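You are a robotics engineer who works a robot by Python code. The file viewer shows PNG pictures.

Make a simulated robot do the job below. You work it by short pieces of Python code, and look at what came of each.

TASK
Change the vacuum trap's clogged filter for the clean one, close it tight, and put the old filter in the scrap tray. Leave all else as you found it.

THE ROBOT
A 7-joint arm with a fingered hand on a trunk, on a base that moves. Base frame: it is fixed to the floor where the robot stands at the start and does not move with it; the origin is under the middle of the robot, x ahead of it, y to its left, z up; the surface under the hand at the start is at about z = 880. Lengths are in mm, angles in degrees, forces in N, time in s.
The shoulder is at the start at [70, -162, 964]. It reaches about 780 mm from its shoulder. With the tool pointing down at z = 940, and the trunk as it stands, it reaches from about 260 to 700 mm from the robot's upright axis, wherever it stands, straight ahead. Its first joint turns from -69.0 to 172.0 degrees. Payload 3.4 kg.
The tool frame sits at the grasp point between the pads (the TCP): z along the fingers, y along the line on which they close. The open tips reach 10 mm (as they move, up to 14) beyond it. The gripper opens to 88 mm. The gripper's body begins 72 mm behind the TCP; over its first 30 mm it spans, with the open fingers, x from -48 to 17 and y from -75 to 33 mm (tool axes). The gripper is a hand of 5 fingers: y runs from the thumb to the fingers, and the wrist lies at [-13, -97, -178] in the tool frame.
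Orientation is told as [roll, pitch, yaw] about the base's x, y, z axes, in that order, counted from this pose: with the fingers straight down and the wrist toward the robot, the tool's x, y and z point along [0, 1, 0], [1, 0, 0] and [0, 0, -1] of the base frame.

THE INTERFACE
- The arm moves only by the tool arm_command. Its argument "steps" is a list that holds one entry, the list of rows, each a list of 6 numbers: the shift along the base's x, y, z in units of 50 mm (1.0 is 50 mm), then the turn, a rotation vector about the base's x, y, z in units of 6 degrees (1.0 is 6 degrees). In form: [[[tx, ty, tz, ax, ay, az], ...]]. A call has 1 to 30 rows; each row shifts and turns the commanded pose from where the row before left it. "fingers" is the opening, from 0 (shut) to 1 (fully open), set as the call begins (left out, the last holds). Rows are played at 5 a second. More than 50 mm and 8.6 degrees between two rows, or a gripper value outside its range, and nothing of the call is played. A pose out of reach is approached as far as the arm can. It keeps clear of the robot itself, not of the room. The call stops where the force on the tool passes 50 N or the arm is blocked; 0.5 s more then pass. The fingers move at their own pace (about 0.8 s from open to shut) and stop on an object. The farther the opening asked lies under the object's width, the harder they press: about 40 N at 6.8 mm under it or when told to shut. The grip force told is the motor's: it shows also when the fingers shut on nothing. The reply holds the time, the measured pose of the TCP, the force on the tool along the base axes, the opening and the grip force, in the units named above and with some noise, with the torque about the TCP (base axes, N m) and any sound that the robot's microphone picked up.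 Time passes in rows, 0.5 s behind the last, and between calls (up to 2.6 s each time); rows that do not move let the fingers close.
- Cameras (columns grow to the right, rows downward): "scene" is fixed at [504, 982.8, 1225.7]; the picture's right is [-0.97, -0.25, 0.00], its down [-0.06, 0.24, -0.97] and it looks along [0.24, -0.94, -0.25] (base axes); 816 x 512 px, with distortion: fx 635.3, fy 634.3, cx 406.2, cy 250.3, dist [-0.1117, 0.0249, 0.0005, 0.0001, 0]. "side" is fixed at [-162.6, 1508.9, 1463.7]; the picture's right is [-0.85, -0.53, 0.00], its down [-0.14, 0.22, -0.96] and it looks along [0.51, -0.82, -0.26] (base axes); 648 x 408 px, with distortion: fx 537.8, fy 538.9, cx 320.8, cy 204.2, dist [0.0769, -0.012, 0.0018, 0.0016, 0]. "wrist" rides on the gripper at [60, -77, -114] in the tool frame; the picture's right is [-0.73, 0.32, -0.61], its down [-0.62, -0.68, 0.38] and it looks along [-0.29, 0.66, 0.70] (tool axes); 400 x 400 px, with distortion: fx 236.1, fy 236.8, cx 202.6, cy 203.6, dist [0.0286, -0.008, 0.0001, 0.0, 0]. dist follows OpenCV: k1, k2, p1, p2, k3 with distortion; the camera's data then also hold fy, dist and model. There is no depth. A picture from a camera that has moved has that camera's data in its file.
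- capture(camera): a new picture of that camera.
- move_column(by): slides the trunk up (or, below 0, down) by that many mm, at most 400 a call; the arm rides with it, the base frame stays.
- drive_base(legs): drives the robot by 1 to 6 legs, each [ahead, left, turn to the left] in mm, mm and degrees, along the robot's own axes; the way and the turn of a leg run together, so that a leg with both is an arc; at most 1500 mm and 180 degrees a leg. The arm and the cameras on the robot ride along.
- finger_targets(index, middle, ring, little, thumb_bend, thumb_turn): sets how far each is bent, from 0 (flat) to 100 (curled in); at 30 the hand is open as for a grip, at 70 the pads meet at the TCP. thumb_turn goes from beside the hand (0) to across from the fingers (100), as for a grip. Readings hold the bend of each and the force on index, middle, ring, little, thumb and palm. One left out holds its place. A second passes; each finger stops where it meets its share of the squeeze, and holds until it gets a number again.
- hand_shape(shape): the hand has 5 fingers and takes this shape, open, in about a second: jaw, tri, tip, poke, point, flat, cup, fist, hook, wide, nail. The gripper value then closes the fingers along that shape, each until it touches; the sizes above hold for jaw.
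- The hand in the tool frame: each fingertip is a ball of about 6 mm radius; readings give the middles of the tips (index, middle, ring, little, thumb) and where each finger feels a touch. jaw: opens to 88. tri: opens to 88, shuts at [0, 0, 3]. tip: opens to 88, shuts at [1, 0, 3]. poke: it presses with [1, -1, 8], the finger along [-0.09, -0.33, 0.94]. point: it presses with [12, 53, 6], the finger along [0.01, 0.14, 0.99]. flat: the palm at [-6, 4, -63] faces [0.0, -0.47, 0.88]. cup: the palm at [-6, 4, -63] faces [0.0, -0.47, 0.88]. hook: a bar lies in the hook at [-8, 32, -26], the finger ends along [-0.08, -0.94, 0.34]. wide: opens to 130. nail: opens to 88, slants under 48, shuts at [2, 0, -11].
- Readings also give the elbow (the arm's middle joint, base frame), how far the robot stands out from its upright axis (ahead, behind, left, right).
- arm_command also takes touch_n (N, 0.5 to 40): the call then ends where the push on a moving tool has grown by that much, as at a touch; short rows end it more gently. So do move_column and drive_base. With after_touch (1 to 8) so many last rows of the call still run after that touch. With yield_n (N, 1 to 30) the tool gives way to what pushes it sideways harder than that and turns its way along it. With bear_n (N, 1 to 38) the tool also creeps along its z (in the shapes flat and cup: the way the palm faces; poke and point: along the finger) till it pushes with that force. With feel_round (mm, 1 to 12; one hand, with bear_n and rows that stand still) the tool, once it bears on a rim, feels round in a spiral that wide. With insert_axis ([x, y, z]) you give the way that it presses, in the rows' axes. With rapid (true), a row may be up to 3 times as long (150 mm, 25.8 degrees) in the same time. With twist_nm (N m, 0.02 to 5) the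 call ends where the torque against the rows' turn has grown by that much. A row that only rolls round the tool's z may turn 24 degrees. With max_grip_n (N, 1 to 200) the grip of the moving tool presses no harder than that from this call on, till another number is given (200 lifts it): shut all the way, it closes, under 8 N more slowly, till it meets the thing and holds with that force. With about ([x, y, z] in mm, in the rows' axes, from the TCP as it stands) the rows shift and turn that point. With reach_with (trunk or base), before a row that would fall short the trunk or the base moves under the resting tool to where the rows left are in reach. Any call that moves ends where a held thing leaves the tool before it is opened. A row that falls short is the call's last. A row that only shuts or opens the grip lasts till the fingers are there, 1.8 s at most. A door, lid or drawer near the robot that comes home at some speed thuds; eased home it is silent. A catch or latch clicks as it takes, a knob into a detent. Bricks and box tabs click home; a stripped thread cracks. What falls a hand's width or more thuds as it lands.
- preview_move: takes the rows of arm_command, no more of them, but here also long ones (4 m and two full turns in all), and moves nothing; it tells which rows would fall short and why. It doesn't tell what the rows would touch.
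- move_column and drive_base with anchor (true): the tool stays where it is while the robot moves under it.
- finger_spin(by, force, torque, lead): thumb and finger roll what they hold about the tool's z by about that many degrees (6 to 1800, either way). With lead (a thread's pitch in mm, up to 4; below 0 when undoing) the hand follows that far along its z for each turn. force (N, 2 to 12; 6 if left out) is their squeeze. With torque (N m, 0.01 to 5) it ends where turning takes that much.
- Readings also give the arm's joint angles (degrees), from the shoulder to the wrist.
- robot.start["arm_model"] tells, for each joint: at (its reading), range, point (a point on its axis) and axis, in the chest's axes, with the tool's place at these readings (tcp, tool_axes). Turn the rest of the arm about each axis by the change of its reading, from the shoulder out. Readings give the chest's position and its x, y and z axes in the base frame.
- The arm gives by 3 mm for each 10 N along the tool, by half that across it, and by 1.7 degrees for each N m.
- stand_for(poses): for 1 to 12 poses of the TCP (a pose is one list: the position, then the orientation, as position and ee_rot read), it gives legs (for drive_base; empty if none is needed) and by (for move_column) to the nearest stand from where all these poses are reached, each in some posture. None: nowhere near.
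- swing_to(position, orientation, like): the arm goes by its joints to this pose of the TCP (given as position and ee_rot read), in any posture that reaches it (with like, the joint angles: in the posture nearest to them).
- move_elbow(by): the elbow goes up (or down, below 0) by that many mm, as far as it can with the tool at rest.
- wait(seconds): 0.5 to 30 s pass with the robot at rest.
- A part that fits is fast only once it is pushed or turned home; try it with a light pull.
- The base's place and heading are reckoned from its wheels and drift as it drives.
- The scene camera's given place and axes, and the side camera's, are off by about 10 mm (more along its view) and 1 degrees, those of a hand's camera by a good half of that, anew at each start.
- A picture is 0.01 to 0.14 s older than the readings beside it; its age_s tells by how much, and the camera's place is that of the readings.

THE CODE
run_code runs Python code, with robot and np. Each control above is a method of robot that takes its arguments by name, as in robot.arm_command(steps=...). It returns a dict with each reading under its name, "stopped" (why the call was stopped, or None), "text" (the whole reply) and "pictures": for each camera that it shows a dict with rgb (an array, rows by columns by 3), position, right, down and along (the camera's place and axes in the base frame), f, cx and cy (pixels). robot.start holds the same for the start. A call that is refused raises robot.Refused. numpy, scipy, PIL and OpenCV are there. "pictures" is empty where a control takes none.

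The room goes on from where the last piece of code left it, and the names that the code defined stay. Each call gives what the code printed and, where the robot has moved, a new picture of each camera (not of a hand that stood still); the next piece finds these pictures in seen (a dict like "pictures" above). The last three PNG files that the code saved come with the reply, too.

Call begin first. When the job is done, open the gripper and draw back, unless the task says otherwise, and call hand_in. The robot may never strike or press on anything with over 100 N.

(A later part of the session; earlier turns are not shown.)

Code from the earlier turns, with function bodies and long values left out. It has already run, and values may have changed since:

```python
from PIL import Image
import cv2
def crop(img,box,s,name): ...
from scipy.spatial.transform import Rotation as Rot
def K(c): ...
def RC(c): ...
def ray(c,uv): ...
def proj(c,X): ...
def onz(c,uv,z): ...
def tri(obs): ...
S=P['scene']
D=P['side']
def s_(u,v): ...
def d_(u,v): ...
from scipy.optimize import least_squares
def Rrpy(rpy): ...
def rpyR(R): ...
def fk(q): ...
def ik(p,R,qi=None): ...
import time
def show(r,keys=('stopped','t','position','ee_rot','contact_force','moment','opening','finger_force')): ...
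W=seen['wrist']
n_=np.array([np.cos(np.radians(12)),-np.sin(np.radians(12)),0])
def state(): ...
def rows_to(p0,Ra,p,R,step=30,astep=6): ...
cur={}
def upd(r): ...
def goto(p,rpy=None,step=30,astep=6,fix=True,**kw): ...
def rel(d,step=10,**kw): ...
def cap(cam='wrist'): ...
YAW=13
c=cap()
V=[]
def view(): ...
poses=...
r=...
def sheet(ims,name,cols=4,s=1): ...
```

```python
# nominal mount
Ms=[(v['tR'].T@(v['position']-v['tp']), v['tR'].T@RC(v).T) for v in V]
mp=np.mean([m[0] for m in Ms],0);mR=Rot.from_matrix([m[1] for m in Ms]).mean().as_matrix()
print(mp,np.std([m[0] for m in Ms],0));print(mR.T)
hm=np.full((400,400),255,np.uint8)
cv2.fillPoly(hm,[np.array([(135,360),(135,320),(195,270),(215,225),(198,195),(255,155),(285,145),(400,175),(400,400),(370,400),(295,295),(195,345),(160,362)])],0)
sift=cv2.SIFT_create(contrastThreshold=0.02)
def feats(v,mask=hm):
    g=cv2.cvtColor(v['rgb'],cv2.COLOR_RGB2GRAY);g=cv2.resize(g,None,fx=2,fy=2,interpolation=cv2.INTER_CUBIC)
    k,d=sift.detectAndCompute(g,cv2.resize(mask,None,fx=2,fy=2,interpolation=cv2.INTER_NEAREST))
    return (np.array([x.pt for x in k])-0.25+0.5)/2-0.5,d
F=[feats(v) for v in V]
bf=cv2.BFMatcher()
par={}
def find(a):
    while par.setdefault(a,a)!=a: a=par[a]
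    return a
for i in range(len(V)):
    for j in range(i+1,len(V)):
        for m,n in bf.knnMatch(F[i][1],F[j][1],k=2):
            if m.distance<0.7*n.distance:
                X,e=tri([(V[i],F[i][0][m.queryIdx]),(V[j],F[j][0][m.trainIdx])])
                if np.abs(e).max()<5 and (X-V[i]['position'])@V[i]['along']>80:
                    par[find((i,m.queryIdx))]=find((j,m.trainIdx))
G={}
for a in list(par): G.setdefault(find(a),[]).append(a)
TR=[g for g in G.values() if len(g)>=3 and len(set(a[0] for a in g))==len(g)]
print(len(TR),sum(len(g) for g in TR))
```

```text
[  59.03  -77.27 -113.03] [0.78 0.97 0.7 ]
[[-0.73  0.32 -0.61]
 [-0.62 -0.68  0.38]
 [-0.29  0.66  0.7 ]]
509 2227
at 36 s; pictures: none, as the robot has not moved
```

```python
from scipy.sparse import lil_matrix
mp=np.array([60,-77,-114.])*0.6+0.4*mp
Kw=K(V[0]);Dw=np.array(V[0]['dist'])
def und(uv): return cv2.undistortPoints(np.array(uv,float).reshape(-1,1,2),Kw,Dw)[:,0]
def toolpose(v):
    R2=RC(v).T@mR.T; p2=v['position']-R2@mp
    if v.get('tR') is None: return p2,R2
    return (p2+v['tp'])/2,Rot.from_matrix([R2,v['tR']]).mean().as_matrix()
print([Rot.from_matrix(RC(v).T@mR.T@v['tR'].T).as_rotvec(degrees=True).round(2) for v in V])
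def BA(V,TR,F,x0=None):
    TP=[toolpose(v) for v in V];nv=len(V)
    vi=np.array([a[0] for g in TR for a in g]);pi=np.array([k for k,g in enumerate(TR) for a in g])
    ob=und([F[a[0]][0][a[1]] for g in TR for a in g])
    X0=np.array([tri([(V[a[0]],F[a[0]][0][a[1]]) for a in g])[0] for g in TR])
    tp=np.array([t[0] for t in TP]);tR=np.array([t[1] for t in TP])
    def f(x):
        m=x[:6];d=x[6:6+6*nv].reshape(nv,6);X=x[6+6*nv:].reshape(-1,3)
        R=Rot.from_rotvec(np.radians(d[:,3:])).as_matrix()@tR;p=tp+d[:,:3]
        Rc=R@(Rot.from_rotvec(np.radians(m[3:])).as_matrix()@mR);pc=p+R@(mp+m[:3])
        Y=np.einsum('nji,nj->ni',Rc[vi],X[pi]-pc[vi])
        e=(Y[:,:2]/Y[:,2:]-ob)*236/0.3
        e=e/(1+(e**2).sum(1,keepdims=True)/4)**0.25
        return np.r_[e.ravel(),(d/np.array([.5,.5,.5,.1,.1,.1])).ravel(),m/np.array([6,6,6,.8,.8,.8])]
    x=np.r_[np.zeros(6+6*nv),X0.ravel()];n=len(vi)
    J=lil_matrix((2*n+6*nv+6,len(x)),dtype=int)
    for k in range(n):
        J[2*k:2*k+2,:6]=1;J[2*k:2*k+2,6+6*vi[k]:12+6*vi[k]]=1;J[2*k:2*k+2,6+6*nv+3*pi[k]:9+6*nv+3*pi[k]]=1
    for k in range(6*nv): J[2*n+k,6+k]=1
    for k in range(6): J[2*n+6*nv+k,k]=1
    from scipy.optimize._numdiff import approx_derivative,group_columns
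    import scipy.sparse as sp, scipy.sparse.linalg as spl
    J=J.tocsr();gr=group_columns(J);lam=1e-4
    for it in range(25):
        r=f(x);Jm=approx_derivative(f,x,method='2-point',abs_step=1e-4,sparsity=(J,gr),f0=r)
        H=(Jm.T@Jm).tocsc()
        for _ in range(6):
            dx=-spl.spsolve(H+lam*sp.diags(H.diagonal()+1e-9).tocsc(),Jm.T@r)
            if (f(x+dx)**2).sum()<(r**2).sum(): x=x+dx;lam/=10;break
            lam*=10
    cov=np.array([spl.spsolve(H+1e-9*sp.eye(len(x)).tocsc(),np.eye(len(x))[k])[:6] for k in range(6)])
    print('mount',x[:6],'sd',np.sqrt(np.diag(cov)),'med',np.median(abs(f(x)[:2*n]))*.3)
    return x,TP
t=time.time();xb,TP=BA(V,TR,F);print(xb[6:6+66].reshape(-1,6),time.time()-t)
```

```text
[array([-0.02,  0.09, -0.13]), array([ 0.11, -0.04,  0.07]), array([-0.02, -0.12,  0.11]), array([-0.05,  0.03, -0.04]), array([-0.05,  0.1 , -0.12]), array([-0.01, -0.07, -0.01]), array([-0.03, -0.03, -0.06]), array([ 0.08, -0.01,  0.18]), array([0.02, 0.  , 0.11]), array([ 0.02,  0.07, -0.03]), array([ 0.01, -0.08, -0.05])]
mount [-2.63  3.66 -5.23  0.28 -0.49  0.2 ] sd [0.57 0.56 1.89 0.08 0.09 0.11] med 0.10539426147055482
[[ 0.02  0.46  0.07 -0.04 -0.07  0.01]
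 [-0.95  0.5  -0.14 -0.03  0.01  0.09]
 [-0.68 -0.93 -0.32  0.1  -0.07 -0.04]
 [ 0.58  0.76  0.29 -0.18 -0.1  -0.34]
 [ 0.47 -0.33 -0.03 -0.08  0.07  0.13]
 [ 0.34 -0.02  0.53 -0.11  0.07 -0.04]
 [ 0.13  0.44 -0.05  0.1  -0.14  0.02]
 [ 0.33 -0.36 -0.55 -0.03  0.03  0.05]
 [ 0.07 -0.56  0.3   0.07  0.03  0.04]
 [ 0.01  0.04 -0.3   0.15  0.01  0.14]
 [-0.31  0.02  0.22  0.1   0.13 -0.04]] 3.1699814796447754
at 36 s; pictures: none, as the robot has not moved
```

```python
MOUNT=xb[:6].copy()
def mkcam(v,p,R):
    Rc=R@(Rot.from_rotvec(np.radians(MOUNT[3:])).as_matrix()@mR);c=dict(v)
    c['position']=p+R@(mp+MOUNT[:3]);c['right'],c['down'],c['along']=Rc.T;c['tp']=p;c['tR']=R;return c
VC=[]
for i,v in enumerate(V):
    d=xb[6+6*i:12+6*i];VC.append(mkcam(v,TP[i][0]+d[:3],Rot.from_rotvec(np.radians(d[3:])).as_matrix()@TP[i][1]))
TC=mkcam(V[0],np.zeros(3),np.eye(3)) # camera in tool frame
def circ(c0,r,ax=(0,0,1),n=72):
    ax=np.array(ax,float);ax/=np.linalg.norm(ax);a=np.cross(ax,[1,0.1,0]);a/=np.linalg.norm(a);b=np.cross(ax,a)
    th=np.linspace(0,2*np.pi,n,endpoint=False);return np.array(c0)+r*(np.outer(np.cos(th),a)+np.outer(np.sin(th),b))
def zoom(c,ctr,half=40,s=8,curves=(),pts=(),img=None,grid=False):
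    img=c['rgb'] if img is None else img
    x0,y0=int(round(ctr[0]))-half,int(round(ctr[1]))-half
    M=np.array([[s,0,(-x0+.5)*s-.5],[0,s,(-y0+.5)*s-.5]],float)
    o=cv2.warpAffine(img,M,(2*half*s,2*half*s),flags=cv2.INTER_CUBIC)
    T=lambda uv:(np.array(uv)@M[:,:2].T+M[:,2])
    cols=[(0,255,0),(255,0,255),(0,255,255),(255,0,0),(255,255,0)]
    for k,cv in enumerate(curves):
        for q in T(proj(c,cv)): cv2.circle(o,(int(round(q[0])),int(round(q[1]))),1,cols[k%5],-1)
    for k,p in enumerate(pts):
        q=T(proj(c,p))[0];cv2.drawMarker(o,(int(round(q[0])),int(round(q[1]))),cols[k%5],cv2.MARKER_CROSS,12,1)
    if grid:
        for u in range(x0,x0+2*half):
            if u%10==0:
                q=int(T([u,0])[0]);cv2.line(o,(q,0),(q,8),(255,255,0),1);cv2.putText(o,str(u),(q-12,20),0,0.4,(255,255,0),1)
        for u in range(y0,y0+2*half):
            if u%10==0:
                q=int(T([0,u])[1]);cv2.line(o,(0,q),(8,q),(255,255,0),1);cv2.putText(o,str(u),(10,q+4),0,0.4,(255,255,0),1)
    return o
def ball(c,p,r=6): return circ(p,r,np.array(p)-c['position'],36)
ft=V[5]['ft']
sheet([zoom(TC,proj(TC,ft[k])[0],30,8,[ball(TC,ft[k])],img=V[i]['rgb']) for i in (3,5) for k in (0,4)],'a.png',2)
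obs=[(VC[0],(126.5,275)),(VC[1],(158,273)),(VC[2],(146.5,274.5)),(VC[3],(144.5,289)),(VC[4],(152,264.5)),(VC[5],(177,204)),(VC[6],(147.5,191)),(VC[7],(180,275)),(VC[8],(156.5,158))]
X,e=tri(obs);print(X,e)
sheet([zoom(c,proj(c,X)[0],40,5,[circ(X-[0,0,3],14),circ(X-[0,0,18],25)],[X]) for c in VC],'b.png')
```

```text
[ 680.42  222.04 1005.72] [array([-0.1, -0.2]), array([-0.4, -0.1]), array([ 1.7, -0.1]), array([-0.4,  1.1]), array([-0.7,  1.2]), array([-1. ,  0.2]), array([-0.9, -0.3]), array([ 1.2, -1. ]), array([0.1, 0.2])]
at 36 s; pictures: a.png, b.png
```

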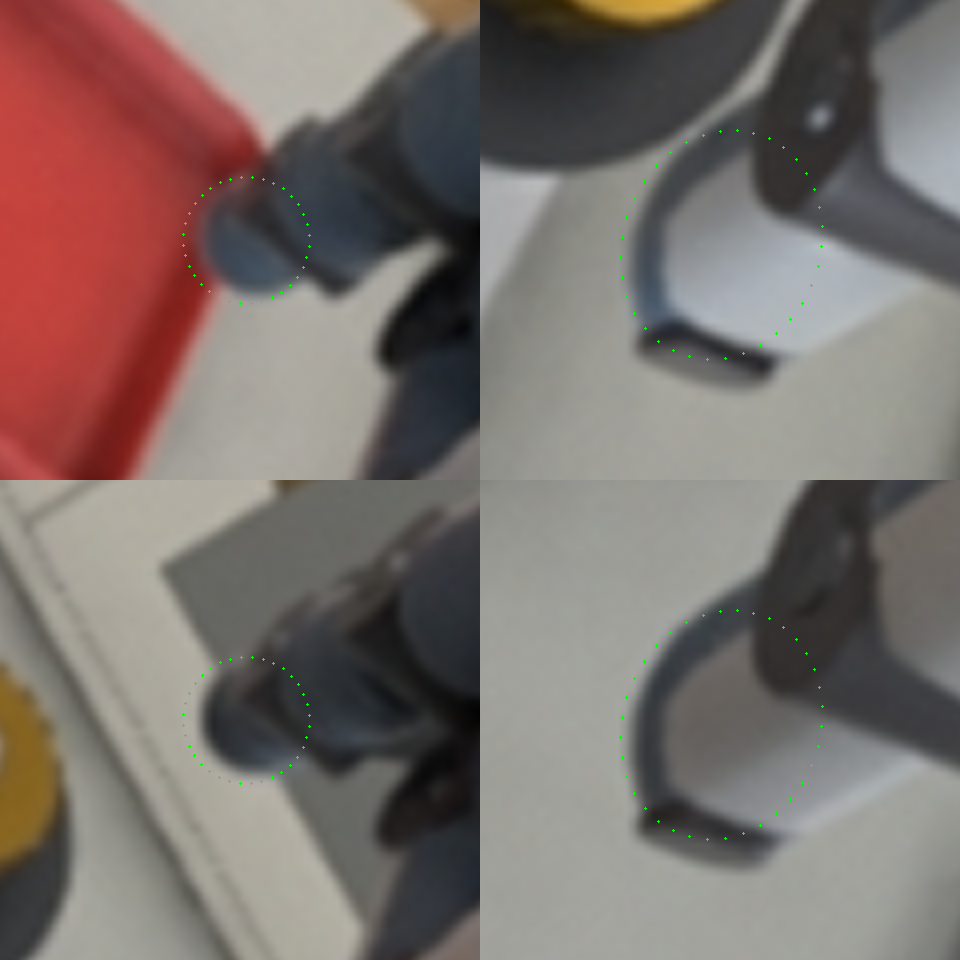

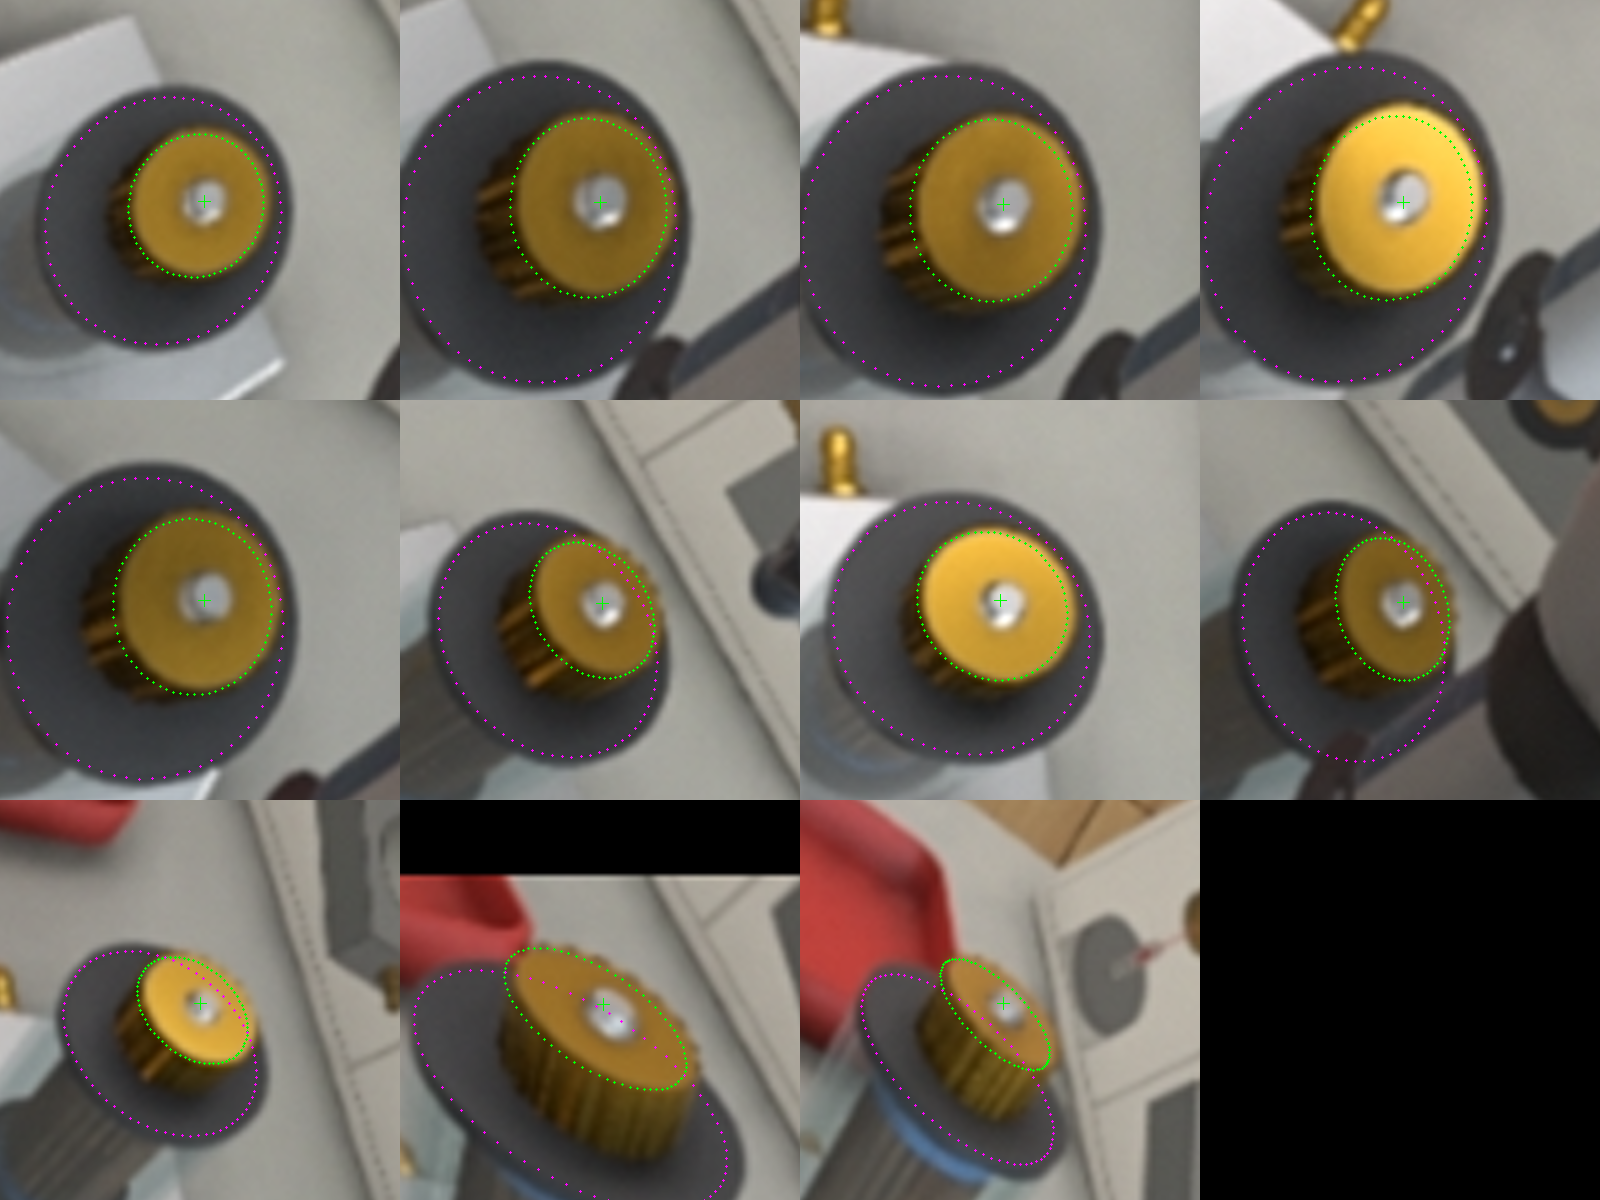

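```python
from scipy.ndimage import map_coordinates,gaussian_filter
def edges(c,P3,rng=3,mask=hm,thr=6):
    uv=proj(c,P3);tg=np.roll(uv,-1,0)-np.roll(uv,1,0);nr=np.c_[tg[:,1],-tg[:,0]];nr/=np.linalg.norm(nr,axis=1)[:,None]
    s=np.arange(-rng,rng+.01,.25);pts=uv[:,None]+s[None,:,None]*nr[:,None]
    im=c['rgb'].astype(float)
    pr=np.stack([map_coordinates(gaussian_filter(im[...,k],0.5),[pts[...,1],pts[...,0]],order=3,mode='nearest') for k in range(3)],-1)
    g=np.linalg.norm(np.gradient(pr,axis=1),axis=2)*4
    k=g.argmax(1);ok=(k>0)&(k<len(s)-1)&(g.max(1)>thr)
    h,w=im.shape[:2];ok&=(uv[:,0]>3)&(uv[:,0]<w-4)&(uv[:,1]>3)&(uv[:,1]<h-4)
    if mask is not None and mask.shape==(h,w): ok&=mask[np.clip(uv[:,1].astype(int),0,h-1),np.clip(uv[:,0].astype(int),0,w-1)]>0
    return uv+s[k][:,None]*nr,nr,ok
def fitcirc(cs,c0,r0,free=(1,1,1,1),rngs=(4,3,2,1.5),mask=hm,sel=None,ax=(0,0,1),thr=6):
    x=np.r_[c0,r0].astype(float);fr=np.array(free,bool)
    for rng in rngs:
        E=[edges(c,circ(x[:3],x[3],ax),rng,mask,thr) for c in cs]
        if sel is not None: E=[(e[0],e[1],e[2]&sel(c,circ(x[:3],x[3],ax),x[:3])) for c,e in zip(cs,E)]
        def f(y):
            z=x.copy();z[fr]=y
            return np.concatenate([((proj(c,circ(z[:3],z[3],ax))-e[0])*e[1]).sum(1)[e[2]] for c,e in zip(cs,E)])
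        r=least_squares(f,x[fr],loss='cauchy',f_scale=0.4);x[fr]=r.x
    return x,round(float(np.median(abs(r.fun))),2),len(r.fun)
far=lambda c,P,c0:((P-c0)[:,:2]@(c0-c['position'])[:2])>0
near=lambda c,P,c0:((P-c0)[:,:2]@(c0-c['position'])[:2])<0
nut=fitcirc(VC,[680.5,221.5,1005],14.5);print('nut top',nut)
lid=fitcirc(VC[:9],[680.5,221.5,989],27,sel=far);print('lid',lid)
lid2=fitcirc(VC[:9],[680.5,221.5,989],27);print('lid',lid2)
X,e=tri([(VC[9],(150.5,306)),(VC[10],(146.5,294.5))]);print(X,e)
fl=fitcirc(VC[9:],X,16);print('filter',fl)
fh=fitcirc(VC[9:],fl[0][:3],4.5,free=(1,1,0,1));print('hole',fh)
print('block',tri([(VC[0],(43.5,265.5)),(VC[1],(48,262.5)),(VC[2],(75.5,236)),(VC[5],(80,201)),(VC[6],(80,169.5)),(VC[8],(91,157))]))
sheet([zoom(c,proj(c,nut[0][:3])[0],40,5,[circ(nut[0][:3],nut[0][3]),circ(lid2[0][:3],lid2[0][3])]) for c in VC[:6]]+[zoom(c,proj(c,fl[0][:3])[0],50,4,[circ(fl[0][:3],fl[0][3]),circ(fh[0][:3],fh[0][3],n=18),circ(fl[0][:3]-[0,0,60],fl[0][3])]) for c in VC[9:]],'a.png')
```

```text
nut top (array([ 681.3 ,  221.83, 1004.15,   14.18]), 0.24, 690)
lid (array([681.13, 221.9 , 989.51,  26.69]), 0.24, 262)
lid (array([680.87, 221.93, 988.41,  27.34]), 0.29, 544)
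[590.23 -14.76 949.91] [array([-0.3,  0.2]), array([ 0.4, -0. ])]
filter (array([590.45, -14.61, 948.93,  17.3 ]), 0.27, 76)
hole (array([590.34, -14.42, 948.93,   4.33]), 0.24, 118)
block (array([656.93, 285.78, 909.74]), [array([-0.3, -1.6]), array([ 3.7, -1. ]), array([-0.7, -0.3]), array([1.6, 2.7]), array([-1.2, -0.8]), array([-1.7, -0.7])])
at 36 s; pictures: a.png
```

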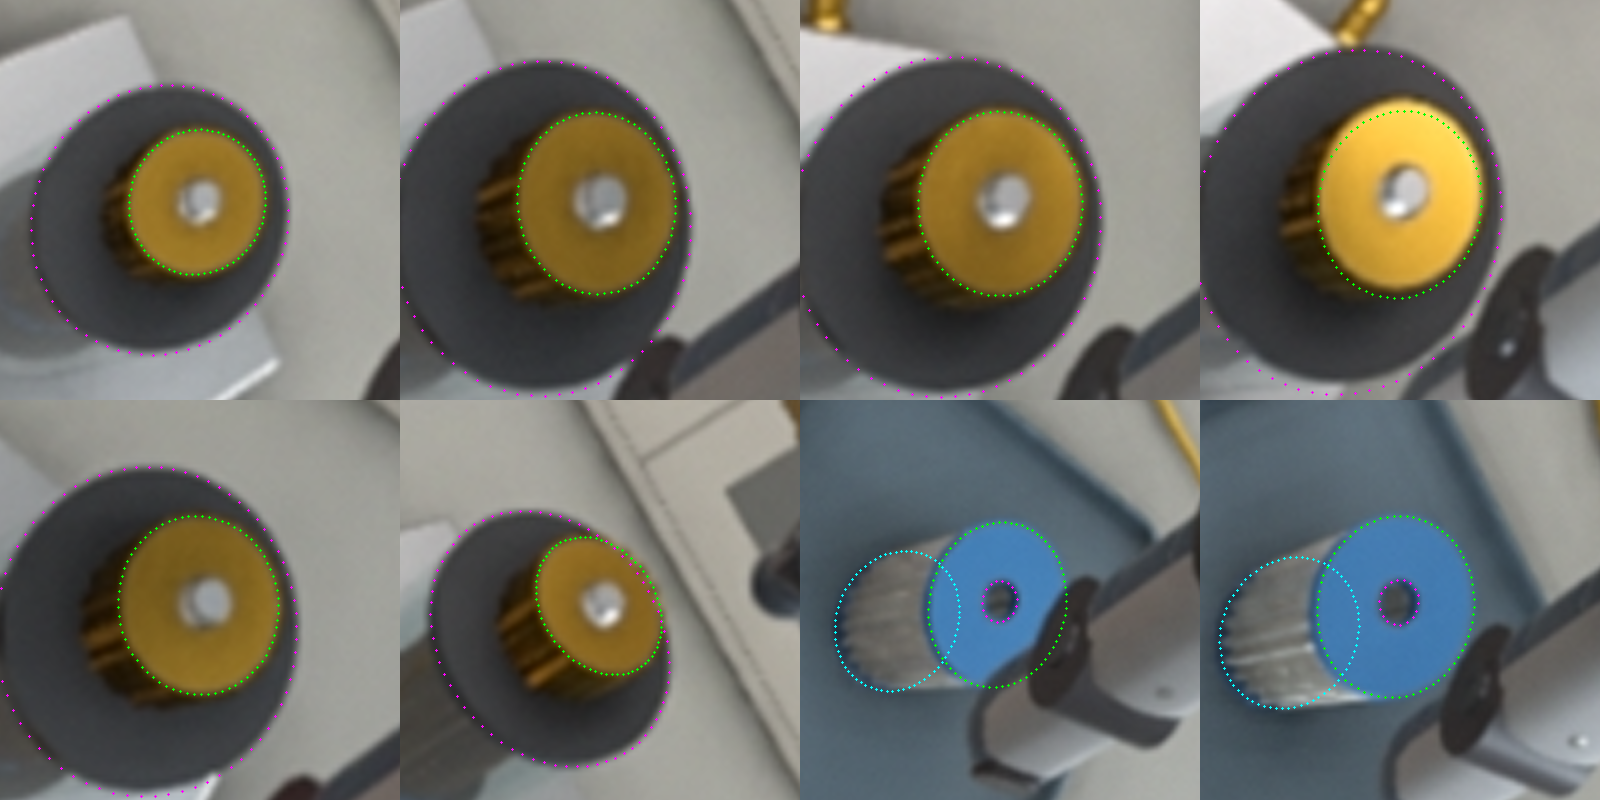

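```python
ROD=np.array([681.2,221.9]);NEWF=np.array([590.4,-14.6])
# average the scene pictures for the static background
Sbg=np.median([v['S']['rgb'] for v in V],0).astype(np.uint8)
def adjcam(c,x):
    d=dict(c);Rc=Rot.from_rotvec(np.radians(x[3:])).as_matrix()@RC(c).T
    d['position']=c['position']+x[:3];d['right'],d['down'],d['along']=Rc.T;return d
corr=[((681.2,221.9,1004.2),s_(443,217),1),((590.4,-14.6,949),s_(967,197),1)]
def fitS(corr):
    f=lambda x:np.r_[np.concatenate([(proj(adjcam(S,x),a)[0]-b)*w/0.4 for a,b,w in corr]),x/np.array([12,15,12,1,1,1])]
    r=least_squares(f,np.zeros(6));return r.x,r.fun[:-6].reshape(-1,2)*.4
xs,e=fitS(corr);print(xs,e);SC=adjcam(S,xs)
ims=[]
for i in (0,1,3,4,5,6,7,8,9,10):
    v=VC[i];tips=[v['tp']+v['tR']@v['ft'][k] for k in (0,4)]
    for t in tips: ims.append(zoom(SC,proj(SC,t)[0],16,8,[ball(SC,t)[::3]],img=v['S']['rgb']))
sheet(ims,'a.png',6)
```

```text
[-0.13  1.67  3.78  0.35 -0.21 -0.54] [[-0.02 -0.04]
 [ 0.03  0.04]]
at 36 s; pictures: a.png
```

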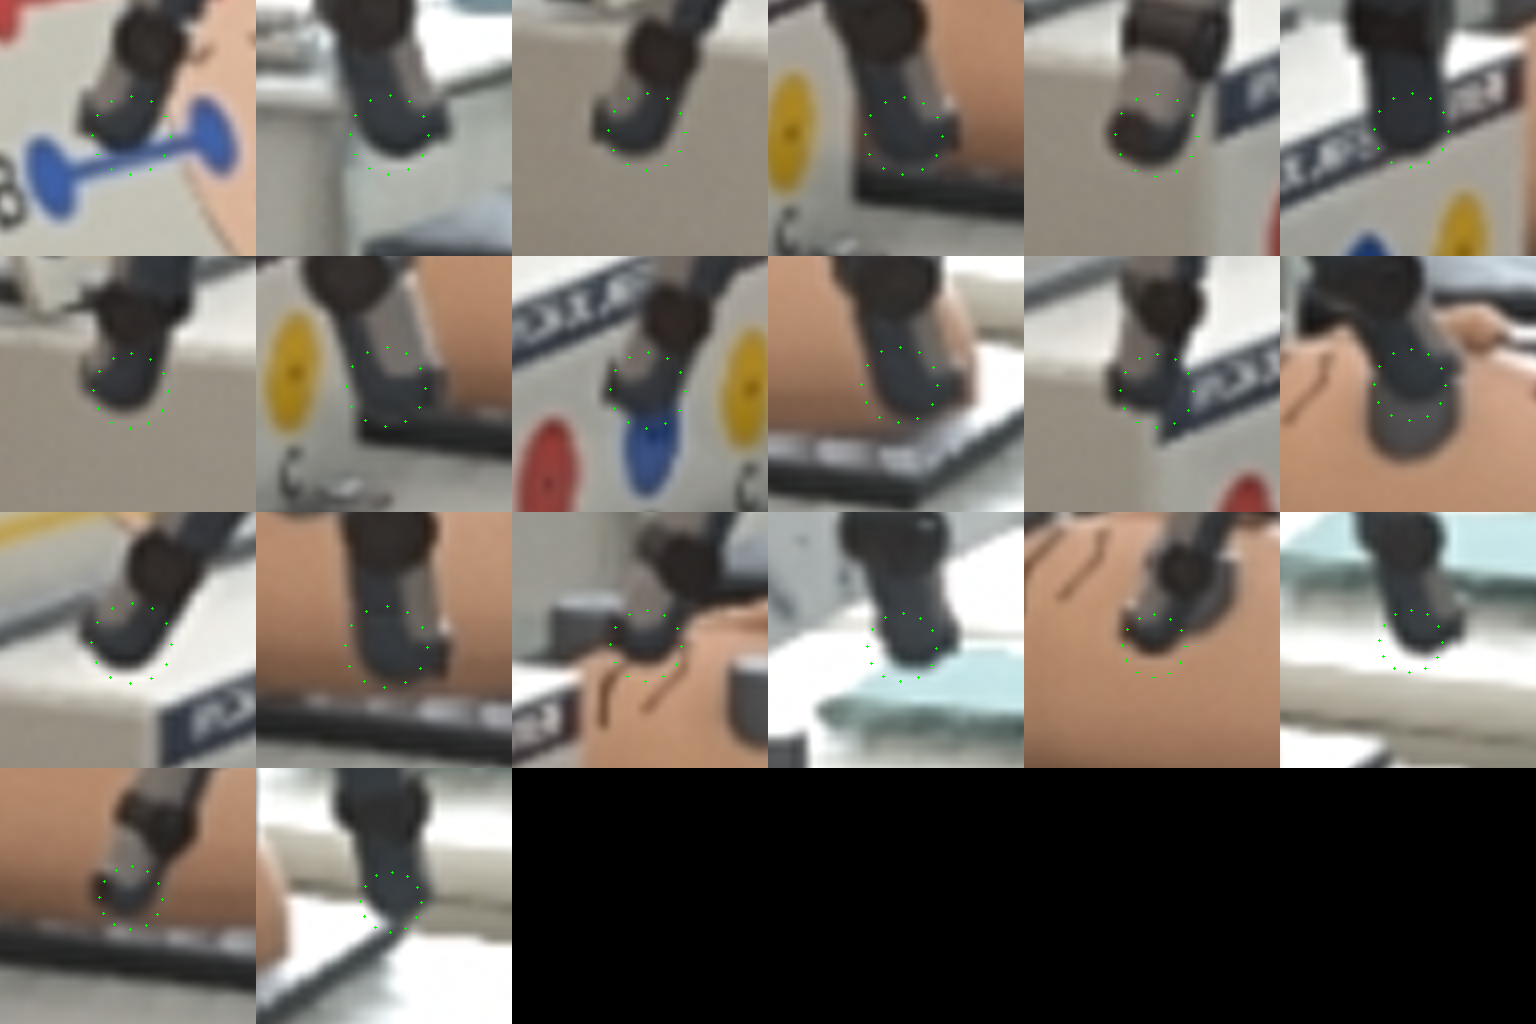

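```python
def C(z,r,xy=None): 
    xy=ROD if xy is None else xy
    return circ([xy[0],xy[1],z],r)
a=zoom(SC,(413,315),62,9,[C(1004.2,14.5),C(989,27),C(974,17.3),C(910,27),C(914,22)],img=Sbg,grid=True)
Image.fromarray(a).save('a.png')
a=zoom(SC,(501,285),45,9,[C(949,17.3,NEWF),C(885,17.3,NEWF)],img=Sbg,grid=True)
Image.fromarray(a).save('b.png')
a=zoom(VC[9],(60,85),85,6,[C(1004.2,14.5),C(989,27),C(974,17.3),C(910,27),C(914,22)],grid=True)
Image.fromarray(a).save('c.png')
```

```text
at 36 s; pictures: a.png, b.png, c.png
```

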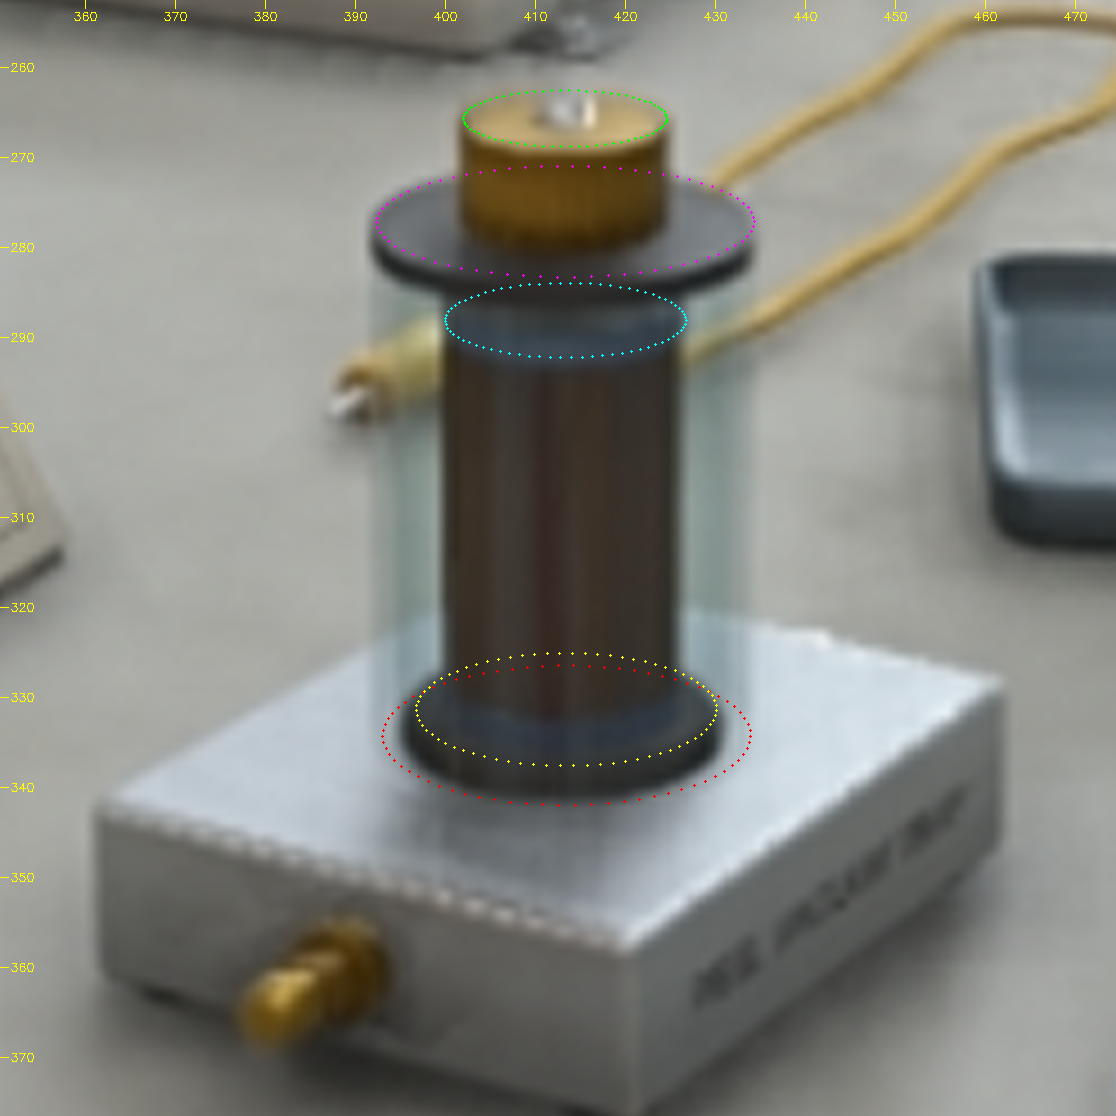

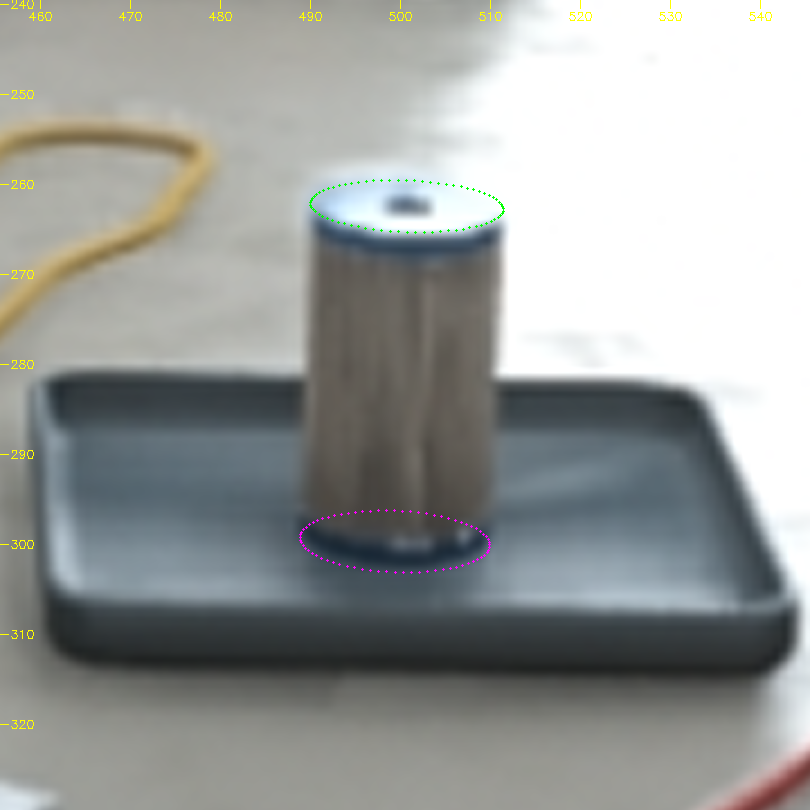

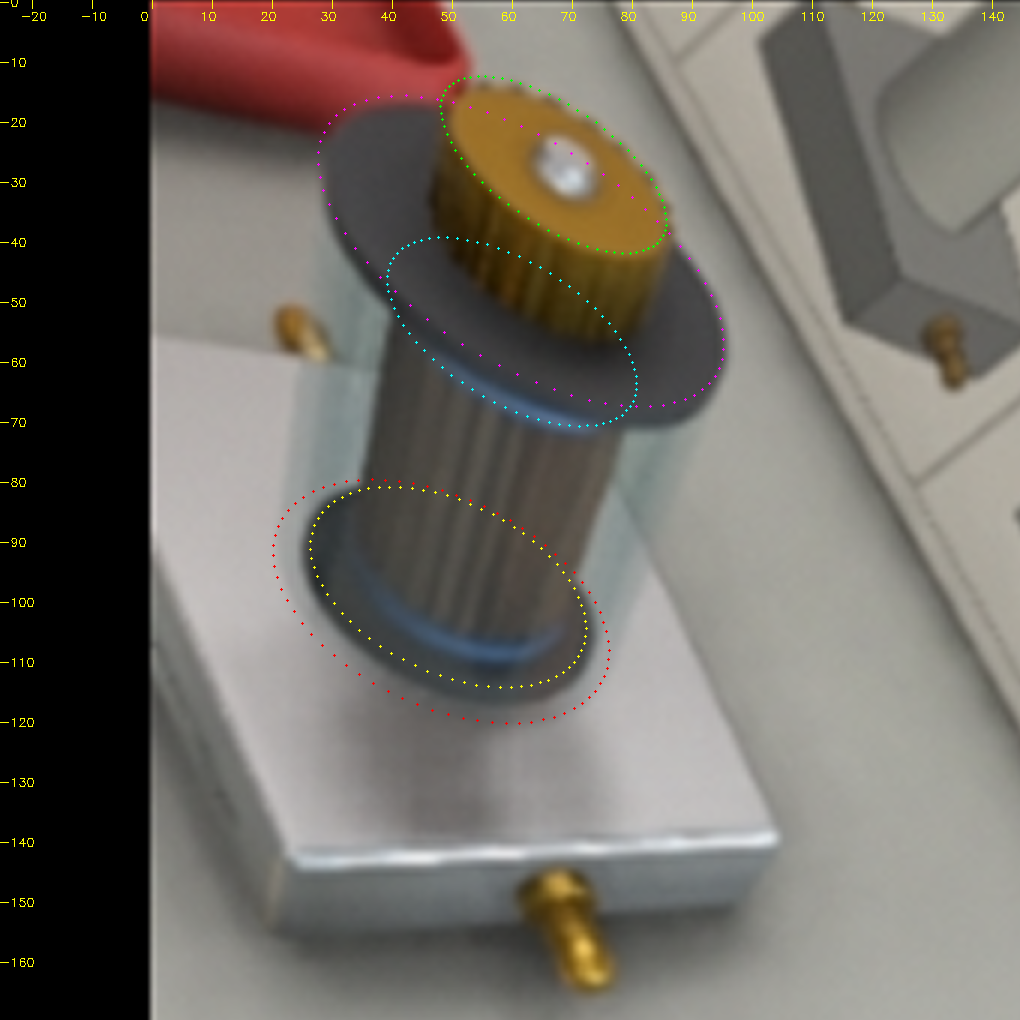

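```python
def ortho(c,z=880,x0=420,x1=900,y0=-150,y1=550,s=1.0,img=None,mask=hm):
    img=c['rgb'] if img is None else img
    xs_=np.arange(x1,x0,-1/s);ys=np.arange(y1,y0,-1/s);Xg,Yg=np.meshgrid(xs_,ys,indexing='ij')
    Pw=np.stack([Xg,Yg,np.full_like(Xg,z,dtype=float)],-1).reshape(-1,3)
    Y=(Pw-c['position'])@RC(c).T;x=Y[:,0]/Y[:,2];y=Y[:,1]/Y[:,2];r2=x*x+y*y;k=c['dist'];f=1+k[0]*r2+k[1]*r2*r2
    u=(x*f*c['f']+c['cx']).reshape(Xg.shape).astype(np.float32);v=(y*f*c['fy']+c['cy']).reshape(Xg.shape).astype(np.float32)
    bad=((Y[:,2]<1)|(r2>1.8)).reshape(Xg.shape);u[bad]=-9
    o=cv2.remap(img,u,v,cv2.INTER_CUBIC)
    m=cv2.remap(mask if mask.shape==img.shape[:2] else np.full(img.shape[:2],255,np.uint8),u,v,cv2.INTER_NEAREST)>0
    return o,m
st=[]
for c in VC:
    o,m=ortho(c,s=1.5);o=o.astype(float);o[~m]=np.nan;st.append(o)
import warnings;warnings.simplefilter('ignore')
o=np.nan_to_num(np.nanmedian(st,0)).astype(np.uint8).copy()
for x in range(450,900,50):
    cv2.line(o,(0,int((900-x)*1.5)),(o.shape[1],int((900-x)*1.5)),(255,255,0),1);cv2.putText(o,str(x),(2,int((900-x)*1.5)-2),0,.45,(255,255,255),1)
for y in range(-100,550,50):
    cv2.line(o,(int((550-y)*1.5),0),(int((550-y)*1.5),o.shape[0]),(255,255,0),1);cv2.putText(o,str(y),(int((550-y)*1.5)+2,12),0,.45,(255,255,255),1)
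Image.fromarray(o).save('a.png')
```

```text
at 36 s; pictures: a.png
```

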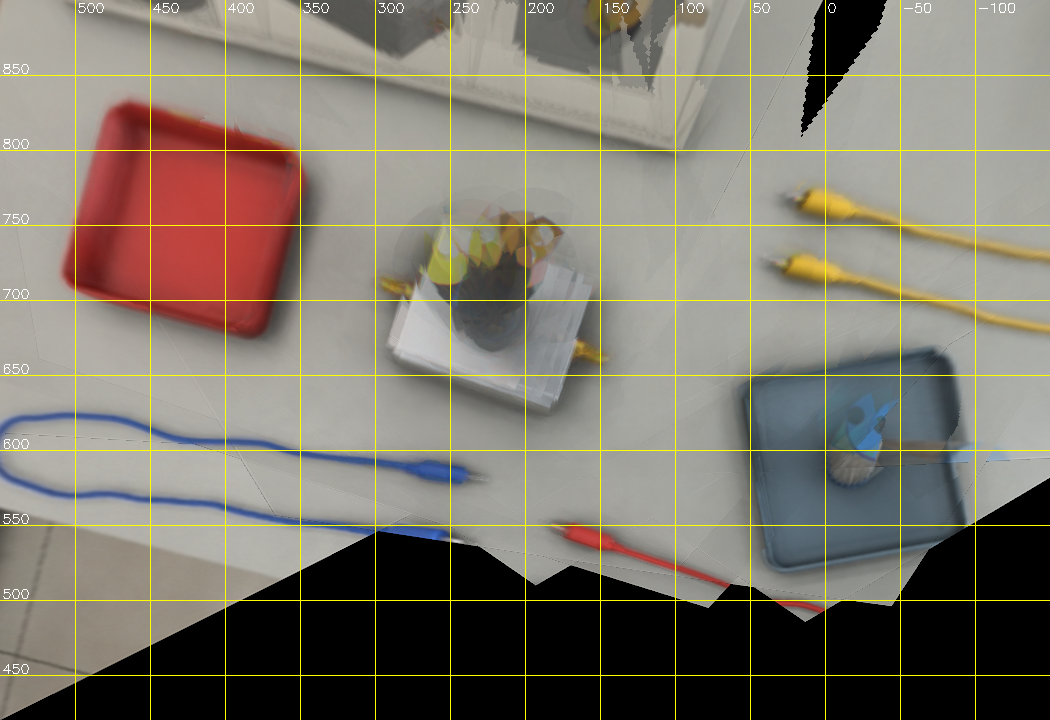

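```python
def meas(n=3):
    rs=[state() for _ in range(n)];upd(rs[-1])
    cur['p']=np.mean([r['position'] for r in rs],0);cur['R']=Rot.from_matrix([Rrpy(r['ee_rot']) for r in rs]).mean().as_matrix()
    cur['F']=np.mean([r['contact_force'] for r in rs],0);cur['M']=np.mean([r['moment'] for r in rs],0)
    return cur['p'].copy()
def fine(p,rpy,tol=0.45,it=3,n=3):
    R=Rrpy(rpy);p=np.array(p,float)
    for k in range(it):
        meas(n);e=p-cur['p'];ea=Rot.from_matrix(R@cur['R'].T).as_rotvec(degrees=True)
        if np.abs(e).max()<tol and np.abs(ea).max()<0.25: break
        assert np.abs(e).max()<10,e
        upd(robot.arm_command(steps=[[list(map(float,np.r_[e/50,ea/6])),[0]*6]]))
    else: meas(n)
    print('at',cur['p'],rpyR(cur['R']))
def grip(o,n=3,**kw):
    return upd(robot.arm_command(steps=[[[0]*6]*n],fingers=float(o),**kw))
def hand():
    r=cur['r'];print({k:r.get(k) for k in ('opening','finger_force','finger forces','fingertips','contact_force','moment')})
goto([590,0,1080],[0,0,YAW],fix=False)
goto([*ROD,1060],[0,0,YAW],fix=False)
for o in (30/88,46/88):
    grip(o,4);hand()
goto([*ROD,1025],[0,0,YAW],step=10,fix=False);fine([*ROD,1025],[0,0,YAW])
print(cur['r']['text'])
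def wcam(n=3):
    meas(n);c=cap();R2=RC(c).T@mR.T;p2=c['position']-R2@mp
    w=1/(n+1);p=cur['p']*(1-w)+p2*w;R=Rot.from_matrix([cur['R'],R2]).mean([1-w,w]).as_matrix()
    c=mkcam(c,p,R);c['ft']=np.array(cur['r']['fingertips']);return c
def scam(n=3):
    c=dict(SC);c['rgb']=np.mean([cap('scene')['rgb'] for _ in range(n)],0).astype(np.uint8);return c
def look(ctr,curves=(),hs=40,hw=80,name='a.png'):
    w=wcam();s=scam();tips=[w['tp']+w['tR']@w['ft'][k] for k in (0,4)]
    a=zoom(s,proj(s,ctr)[0],hs,640//(2*hs),list(curves),tips,grid=True);b=zoom(w,proj(w,ctr)[0],hw,640//(2*hw),list(curves),tips,grid=True)
    sheet([a,b],name,2);return w,s
w,s=look([*ROD,1010],[C(1004.2,14.5),C(988.5,27)])
```

```text
{'opening': 29.9, 'finger_force': 0.1, 'finger forces': [0.1, 0.0, 0.0, 0.0, 0.2, 0.0], 'fingertips': [[0.0, 20.9, 2.8], [-6.4, -2.9, -39.8], [-20.9, -6.3, -46.3], [-29.1, -7.1, -52.1], [0.1, -21.1, 2.0]], 'contact_force': [-0.5, -0.2, -0.8], 'moment': [0.04, 0.01, 0.01]}
{'opening': 44.4, 'finger_force': 0.1, 'finger forces': [0.0, 0.1, 0.1, 0.1, 0.0, 0.0], 'fingertips': [[-0.3, 27.5, 3.3], [-6.4, -2.9, -39.8], [-20.9, -6.3, -46.3], [-29.1, -7.1, -52.1], [0.2, -30.6, 2.1]], 'contact_force': [0.6, -0.3, -0.1], 'moment': [0.01, -0.02, 0.01]}
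at [ 682.6   221.37 1026.7 ] [ 0.  -0.2 13.1]
t: 51.6
position: [682.6, 221.3, 1026.7]
ee_rot: [0.0, -0.2, 13.1]
contact_force: [0.0, -0.2, 0.5]
mean force: [0.01, -0.04, 0.04]
moment: [-0.02, -0.02, 0.02]
opening: 44.4
finger_force: 0.0
shape: tip
bend: [49.0, 93.0, 95.0, 96.0, 50.0, 100.0]
finger forces: [0.0, 0.1, 0.0, 0.0, 0.0, 0.0]
fingertips: [[-0.3, 27.5, 3.3], [-6.4, -2.9, -39.8], [-20.9, -6.3, -46.3], [-29.1, -7.1, -52.1], [0.2, -30.6, 2.1]]
joint angles: [107.9, 39.6, -120.8, 103.8, 68.7, -40.4, 52.1]
elbow: [399.5, 32.5, 1295.4]
trunk travel left (down, up): [-718.0, 222.0]
robot x, y, heading: [165.0, 431.0, -12.2]
stands out: [594.0, 261.0, 261.0, 416.0]
chest position: [163.9, 427.0, 1232.0]
chest axes: [[0.9774, -0.2114, -0.001], [0.2114, 0.9774, 0.0015], [0.0006, -0.0017, 1.0]]
at 53 s; pictures: scene, wrist, side, a.png
```

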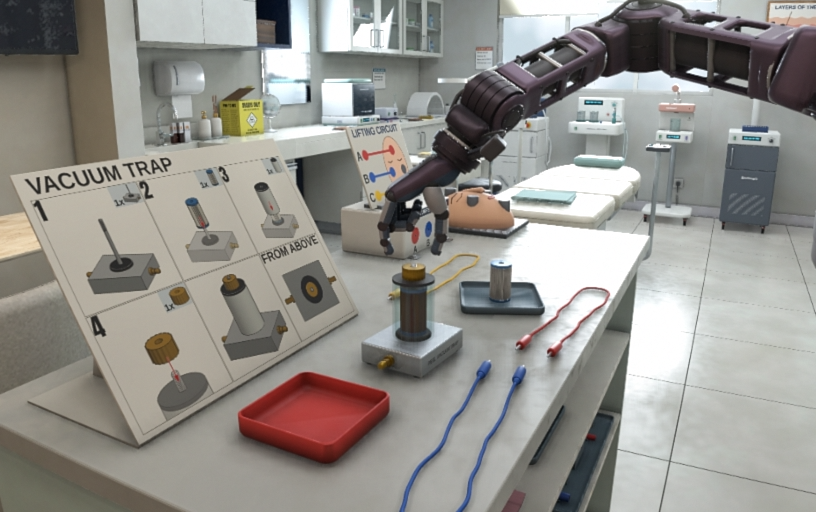

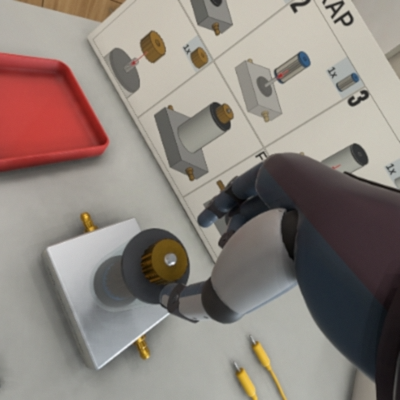

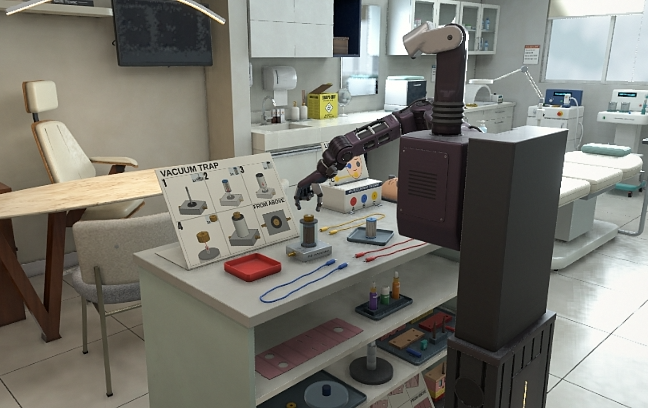

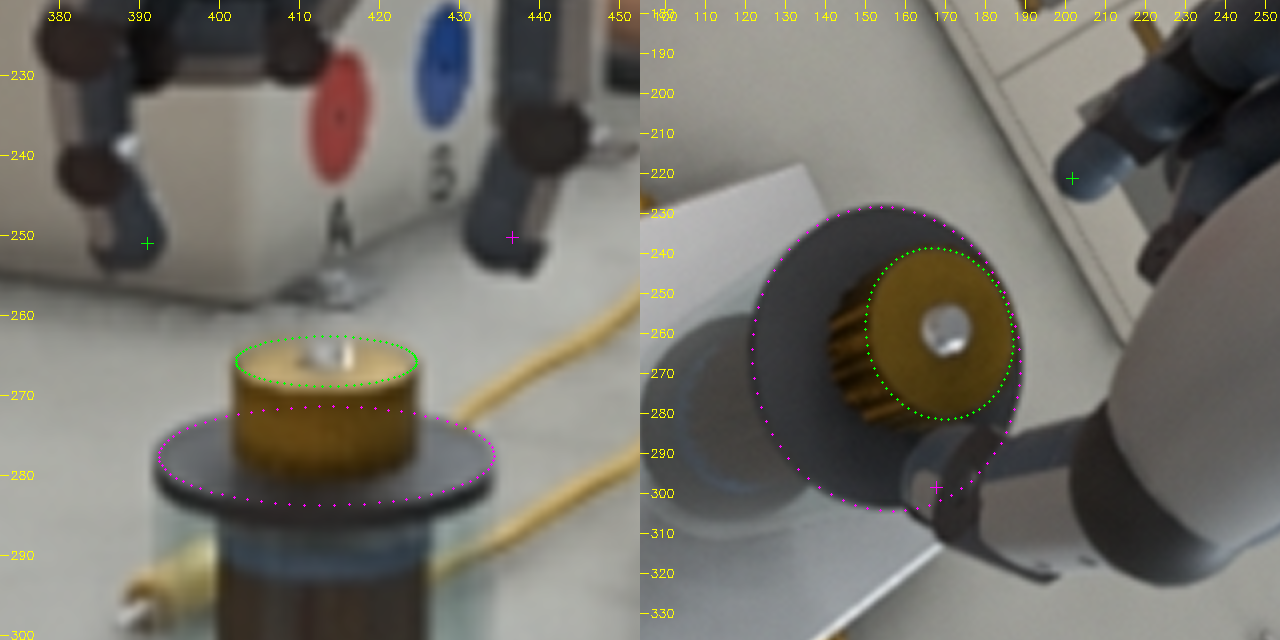

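```python
for k in range(4): print(state()['position'],cap()['position'])
for d in ([0,0,0],[-1,0,0],[-1,0,0],[0,0,0],[1,0,0],[1,0,0],[0,0,-1],[0,0,-1],[0,0,1],[0,0,1],[0,1,0],[0,1,0],[0,-1,0],[0,-1,0]):
    r=rel(d);p1=cur['p'].copy();r=upd(state());print(d,p1,cur['p'],r['ee_rot'],r['joint angles'])
```

```text
[682.6, 221.3, 1026.7] [ 593.3  259.3 1139.6]
[682.6, 221.3, 1026.7] [ 593.3  259.3 1139.6]
[682.6, 221.3, 1026.7] [ 593.3  259.3 1139.6]
[682.6, 221.3, 1026.7] [ 593.3  259.3 1139.6]
[0, 0, 0] [ 682.6  221.3 1026.7] [ 682.6  221.3 1026.7] [0.0, -0.2, 13.1] [107.9, 39.6, -120.8, 103.8, 68.7, -40.4, 52.1]
[-1, 0, 0] [ 681.3  221.6 1025.2] [ 681.1  221.7 1025.1] [0.0, -0.2, 13.1] [107.8, 39.6, -120.8, 104.0, 68.3, -40.5, 52.5]
[-1, 0, 0] [ 681.7  221.5 1026. ] [ 681.7  221.5 1026.2] [0.0, -0.2, 13.1] [107.8, 39.8, -120.8, 104.3, 68.1, -40.5, 52.7]
[0, 0, 0] [ 681.6  221.5 1026.1] [ 681.6  221.5 1026.1] [0.0, -0.2, 13.1] [107.8, 39.8, -120.8, 104.3, 68.1, -40.5, 52.7]
[1, 0, 0] [ 682.1  221.2 1025.5] [ 682.1  221.3 1025.5] [0.0, -0.2, 13.1] [107.7, 39.7, -120.8, 104.1, 68.1, -40.5, 52.6]
[1, 0, 0] [ 681.   221.6 1026.6] [ 681.1  221.7 1026.7] [0.0, -0.2, 13.1] [107.8, 39.7, -120.8, 104.0, 68.3, -40.4, 52.4]
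[0, 0, -1] [ 681.8  222.3 1024.4] [ 681.9  222.3 1024.3] [0.0, -0.2, 13.1] [107.6, 39.5, -120.7, 103.9, 68.2, -40.4, 52.6]
[0, 0, -1] [ 681.5  221.9 1024.9] [ 681.5  222.  1024.8] [0.0, -0.2, 13.1] [107.5, 39.5, -120.8, 103.8, 68.2, -40.3, 52.5]
[0, 0, 1] [ 682.   221.6 1025.1] [ 682.9  220.9 1024.1] [0.0, -0.2, 13.1] [107.6, 39.5, -120.7, 103.6, 68.3, -40.3, 52.3]
[0, 0, 1] [ 680.7  222.1 1025.5] [ 680.8  222.  1025.5] [0.0, -0.2, 13.1] [107.7, 39.5, -120.7, 103.8, 68.4, -40.5, 52.4]
[0, 1, 0] [ 680.8  221.9 1025.4] [ 680.8  222.  1025.4] [0.0, -0.2, 13.1] [107.7, 39.5, -120.7, 103.8, 68.4, -40.5, 52.4]
[0, 1, 0] [ 682.2  222.7 1025.4] [ 682.3  222.8 1025.6] [0.0, -0.2, 13.1] [107.6, 39.3, -120.6, 103.8, 68.3, -40.6, 52.6]
[0, -1, 0] [ 683.1  221.9 1026.7] [ 683.1  221.9 1026.8] [0.0, -0.2, 13.1] [107.7, 39.4, -120.6, 103.5, 68.7, -40.5, 52.1]
[0, -1, 0] [ 682.8  221.4 1026.2] [ 683.4  220.6 1026.1] [0.0, -0.2, 13.1] [107.6, 39.5, -120.6, 103.6, 68.5, -40.4, 52.1]
at 69 s; pictures: scene, wrist, side
```

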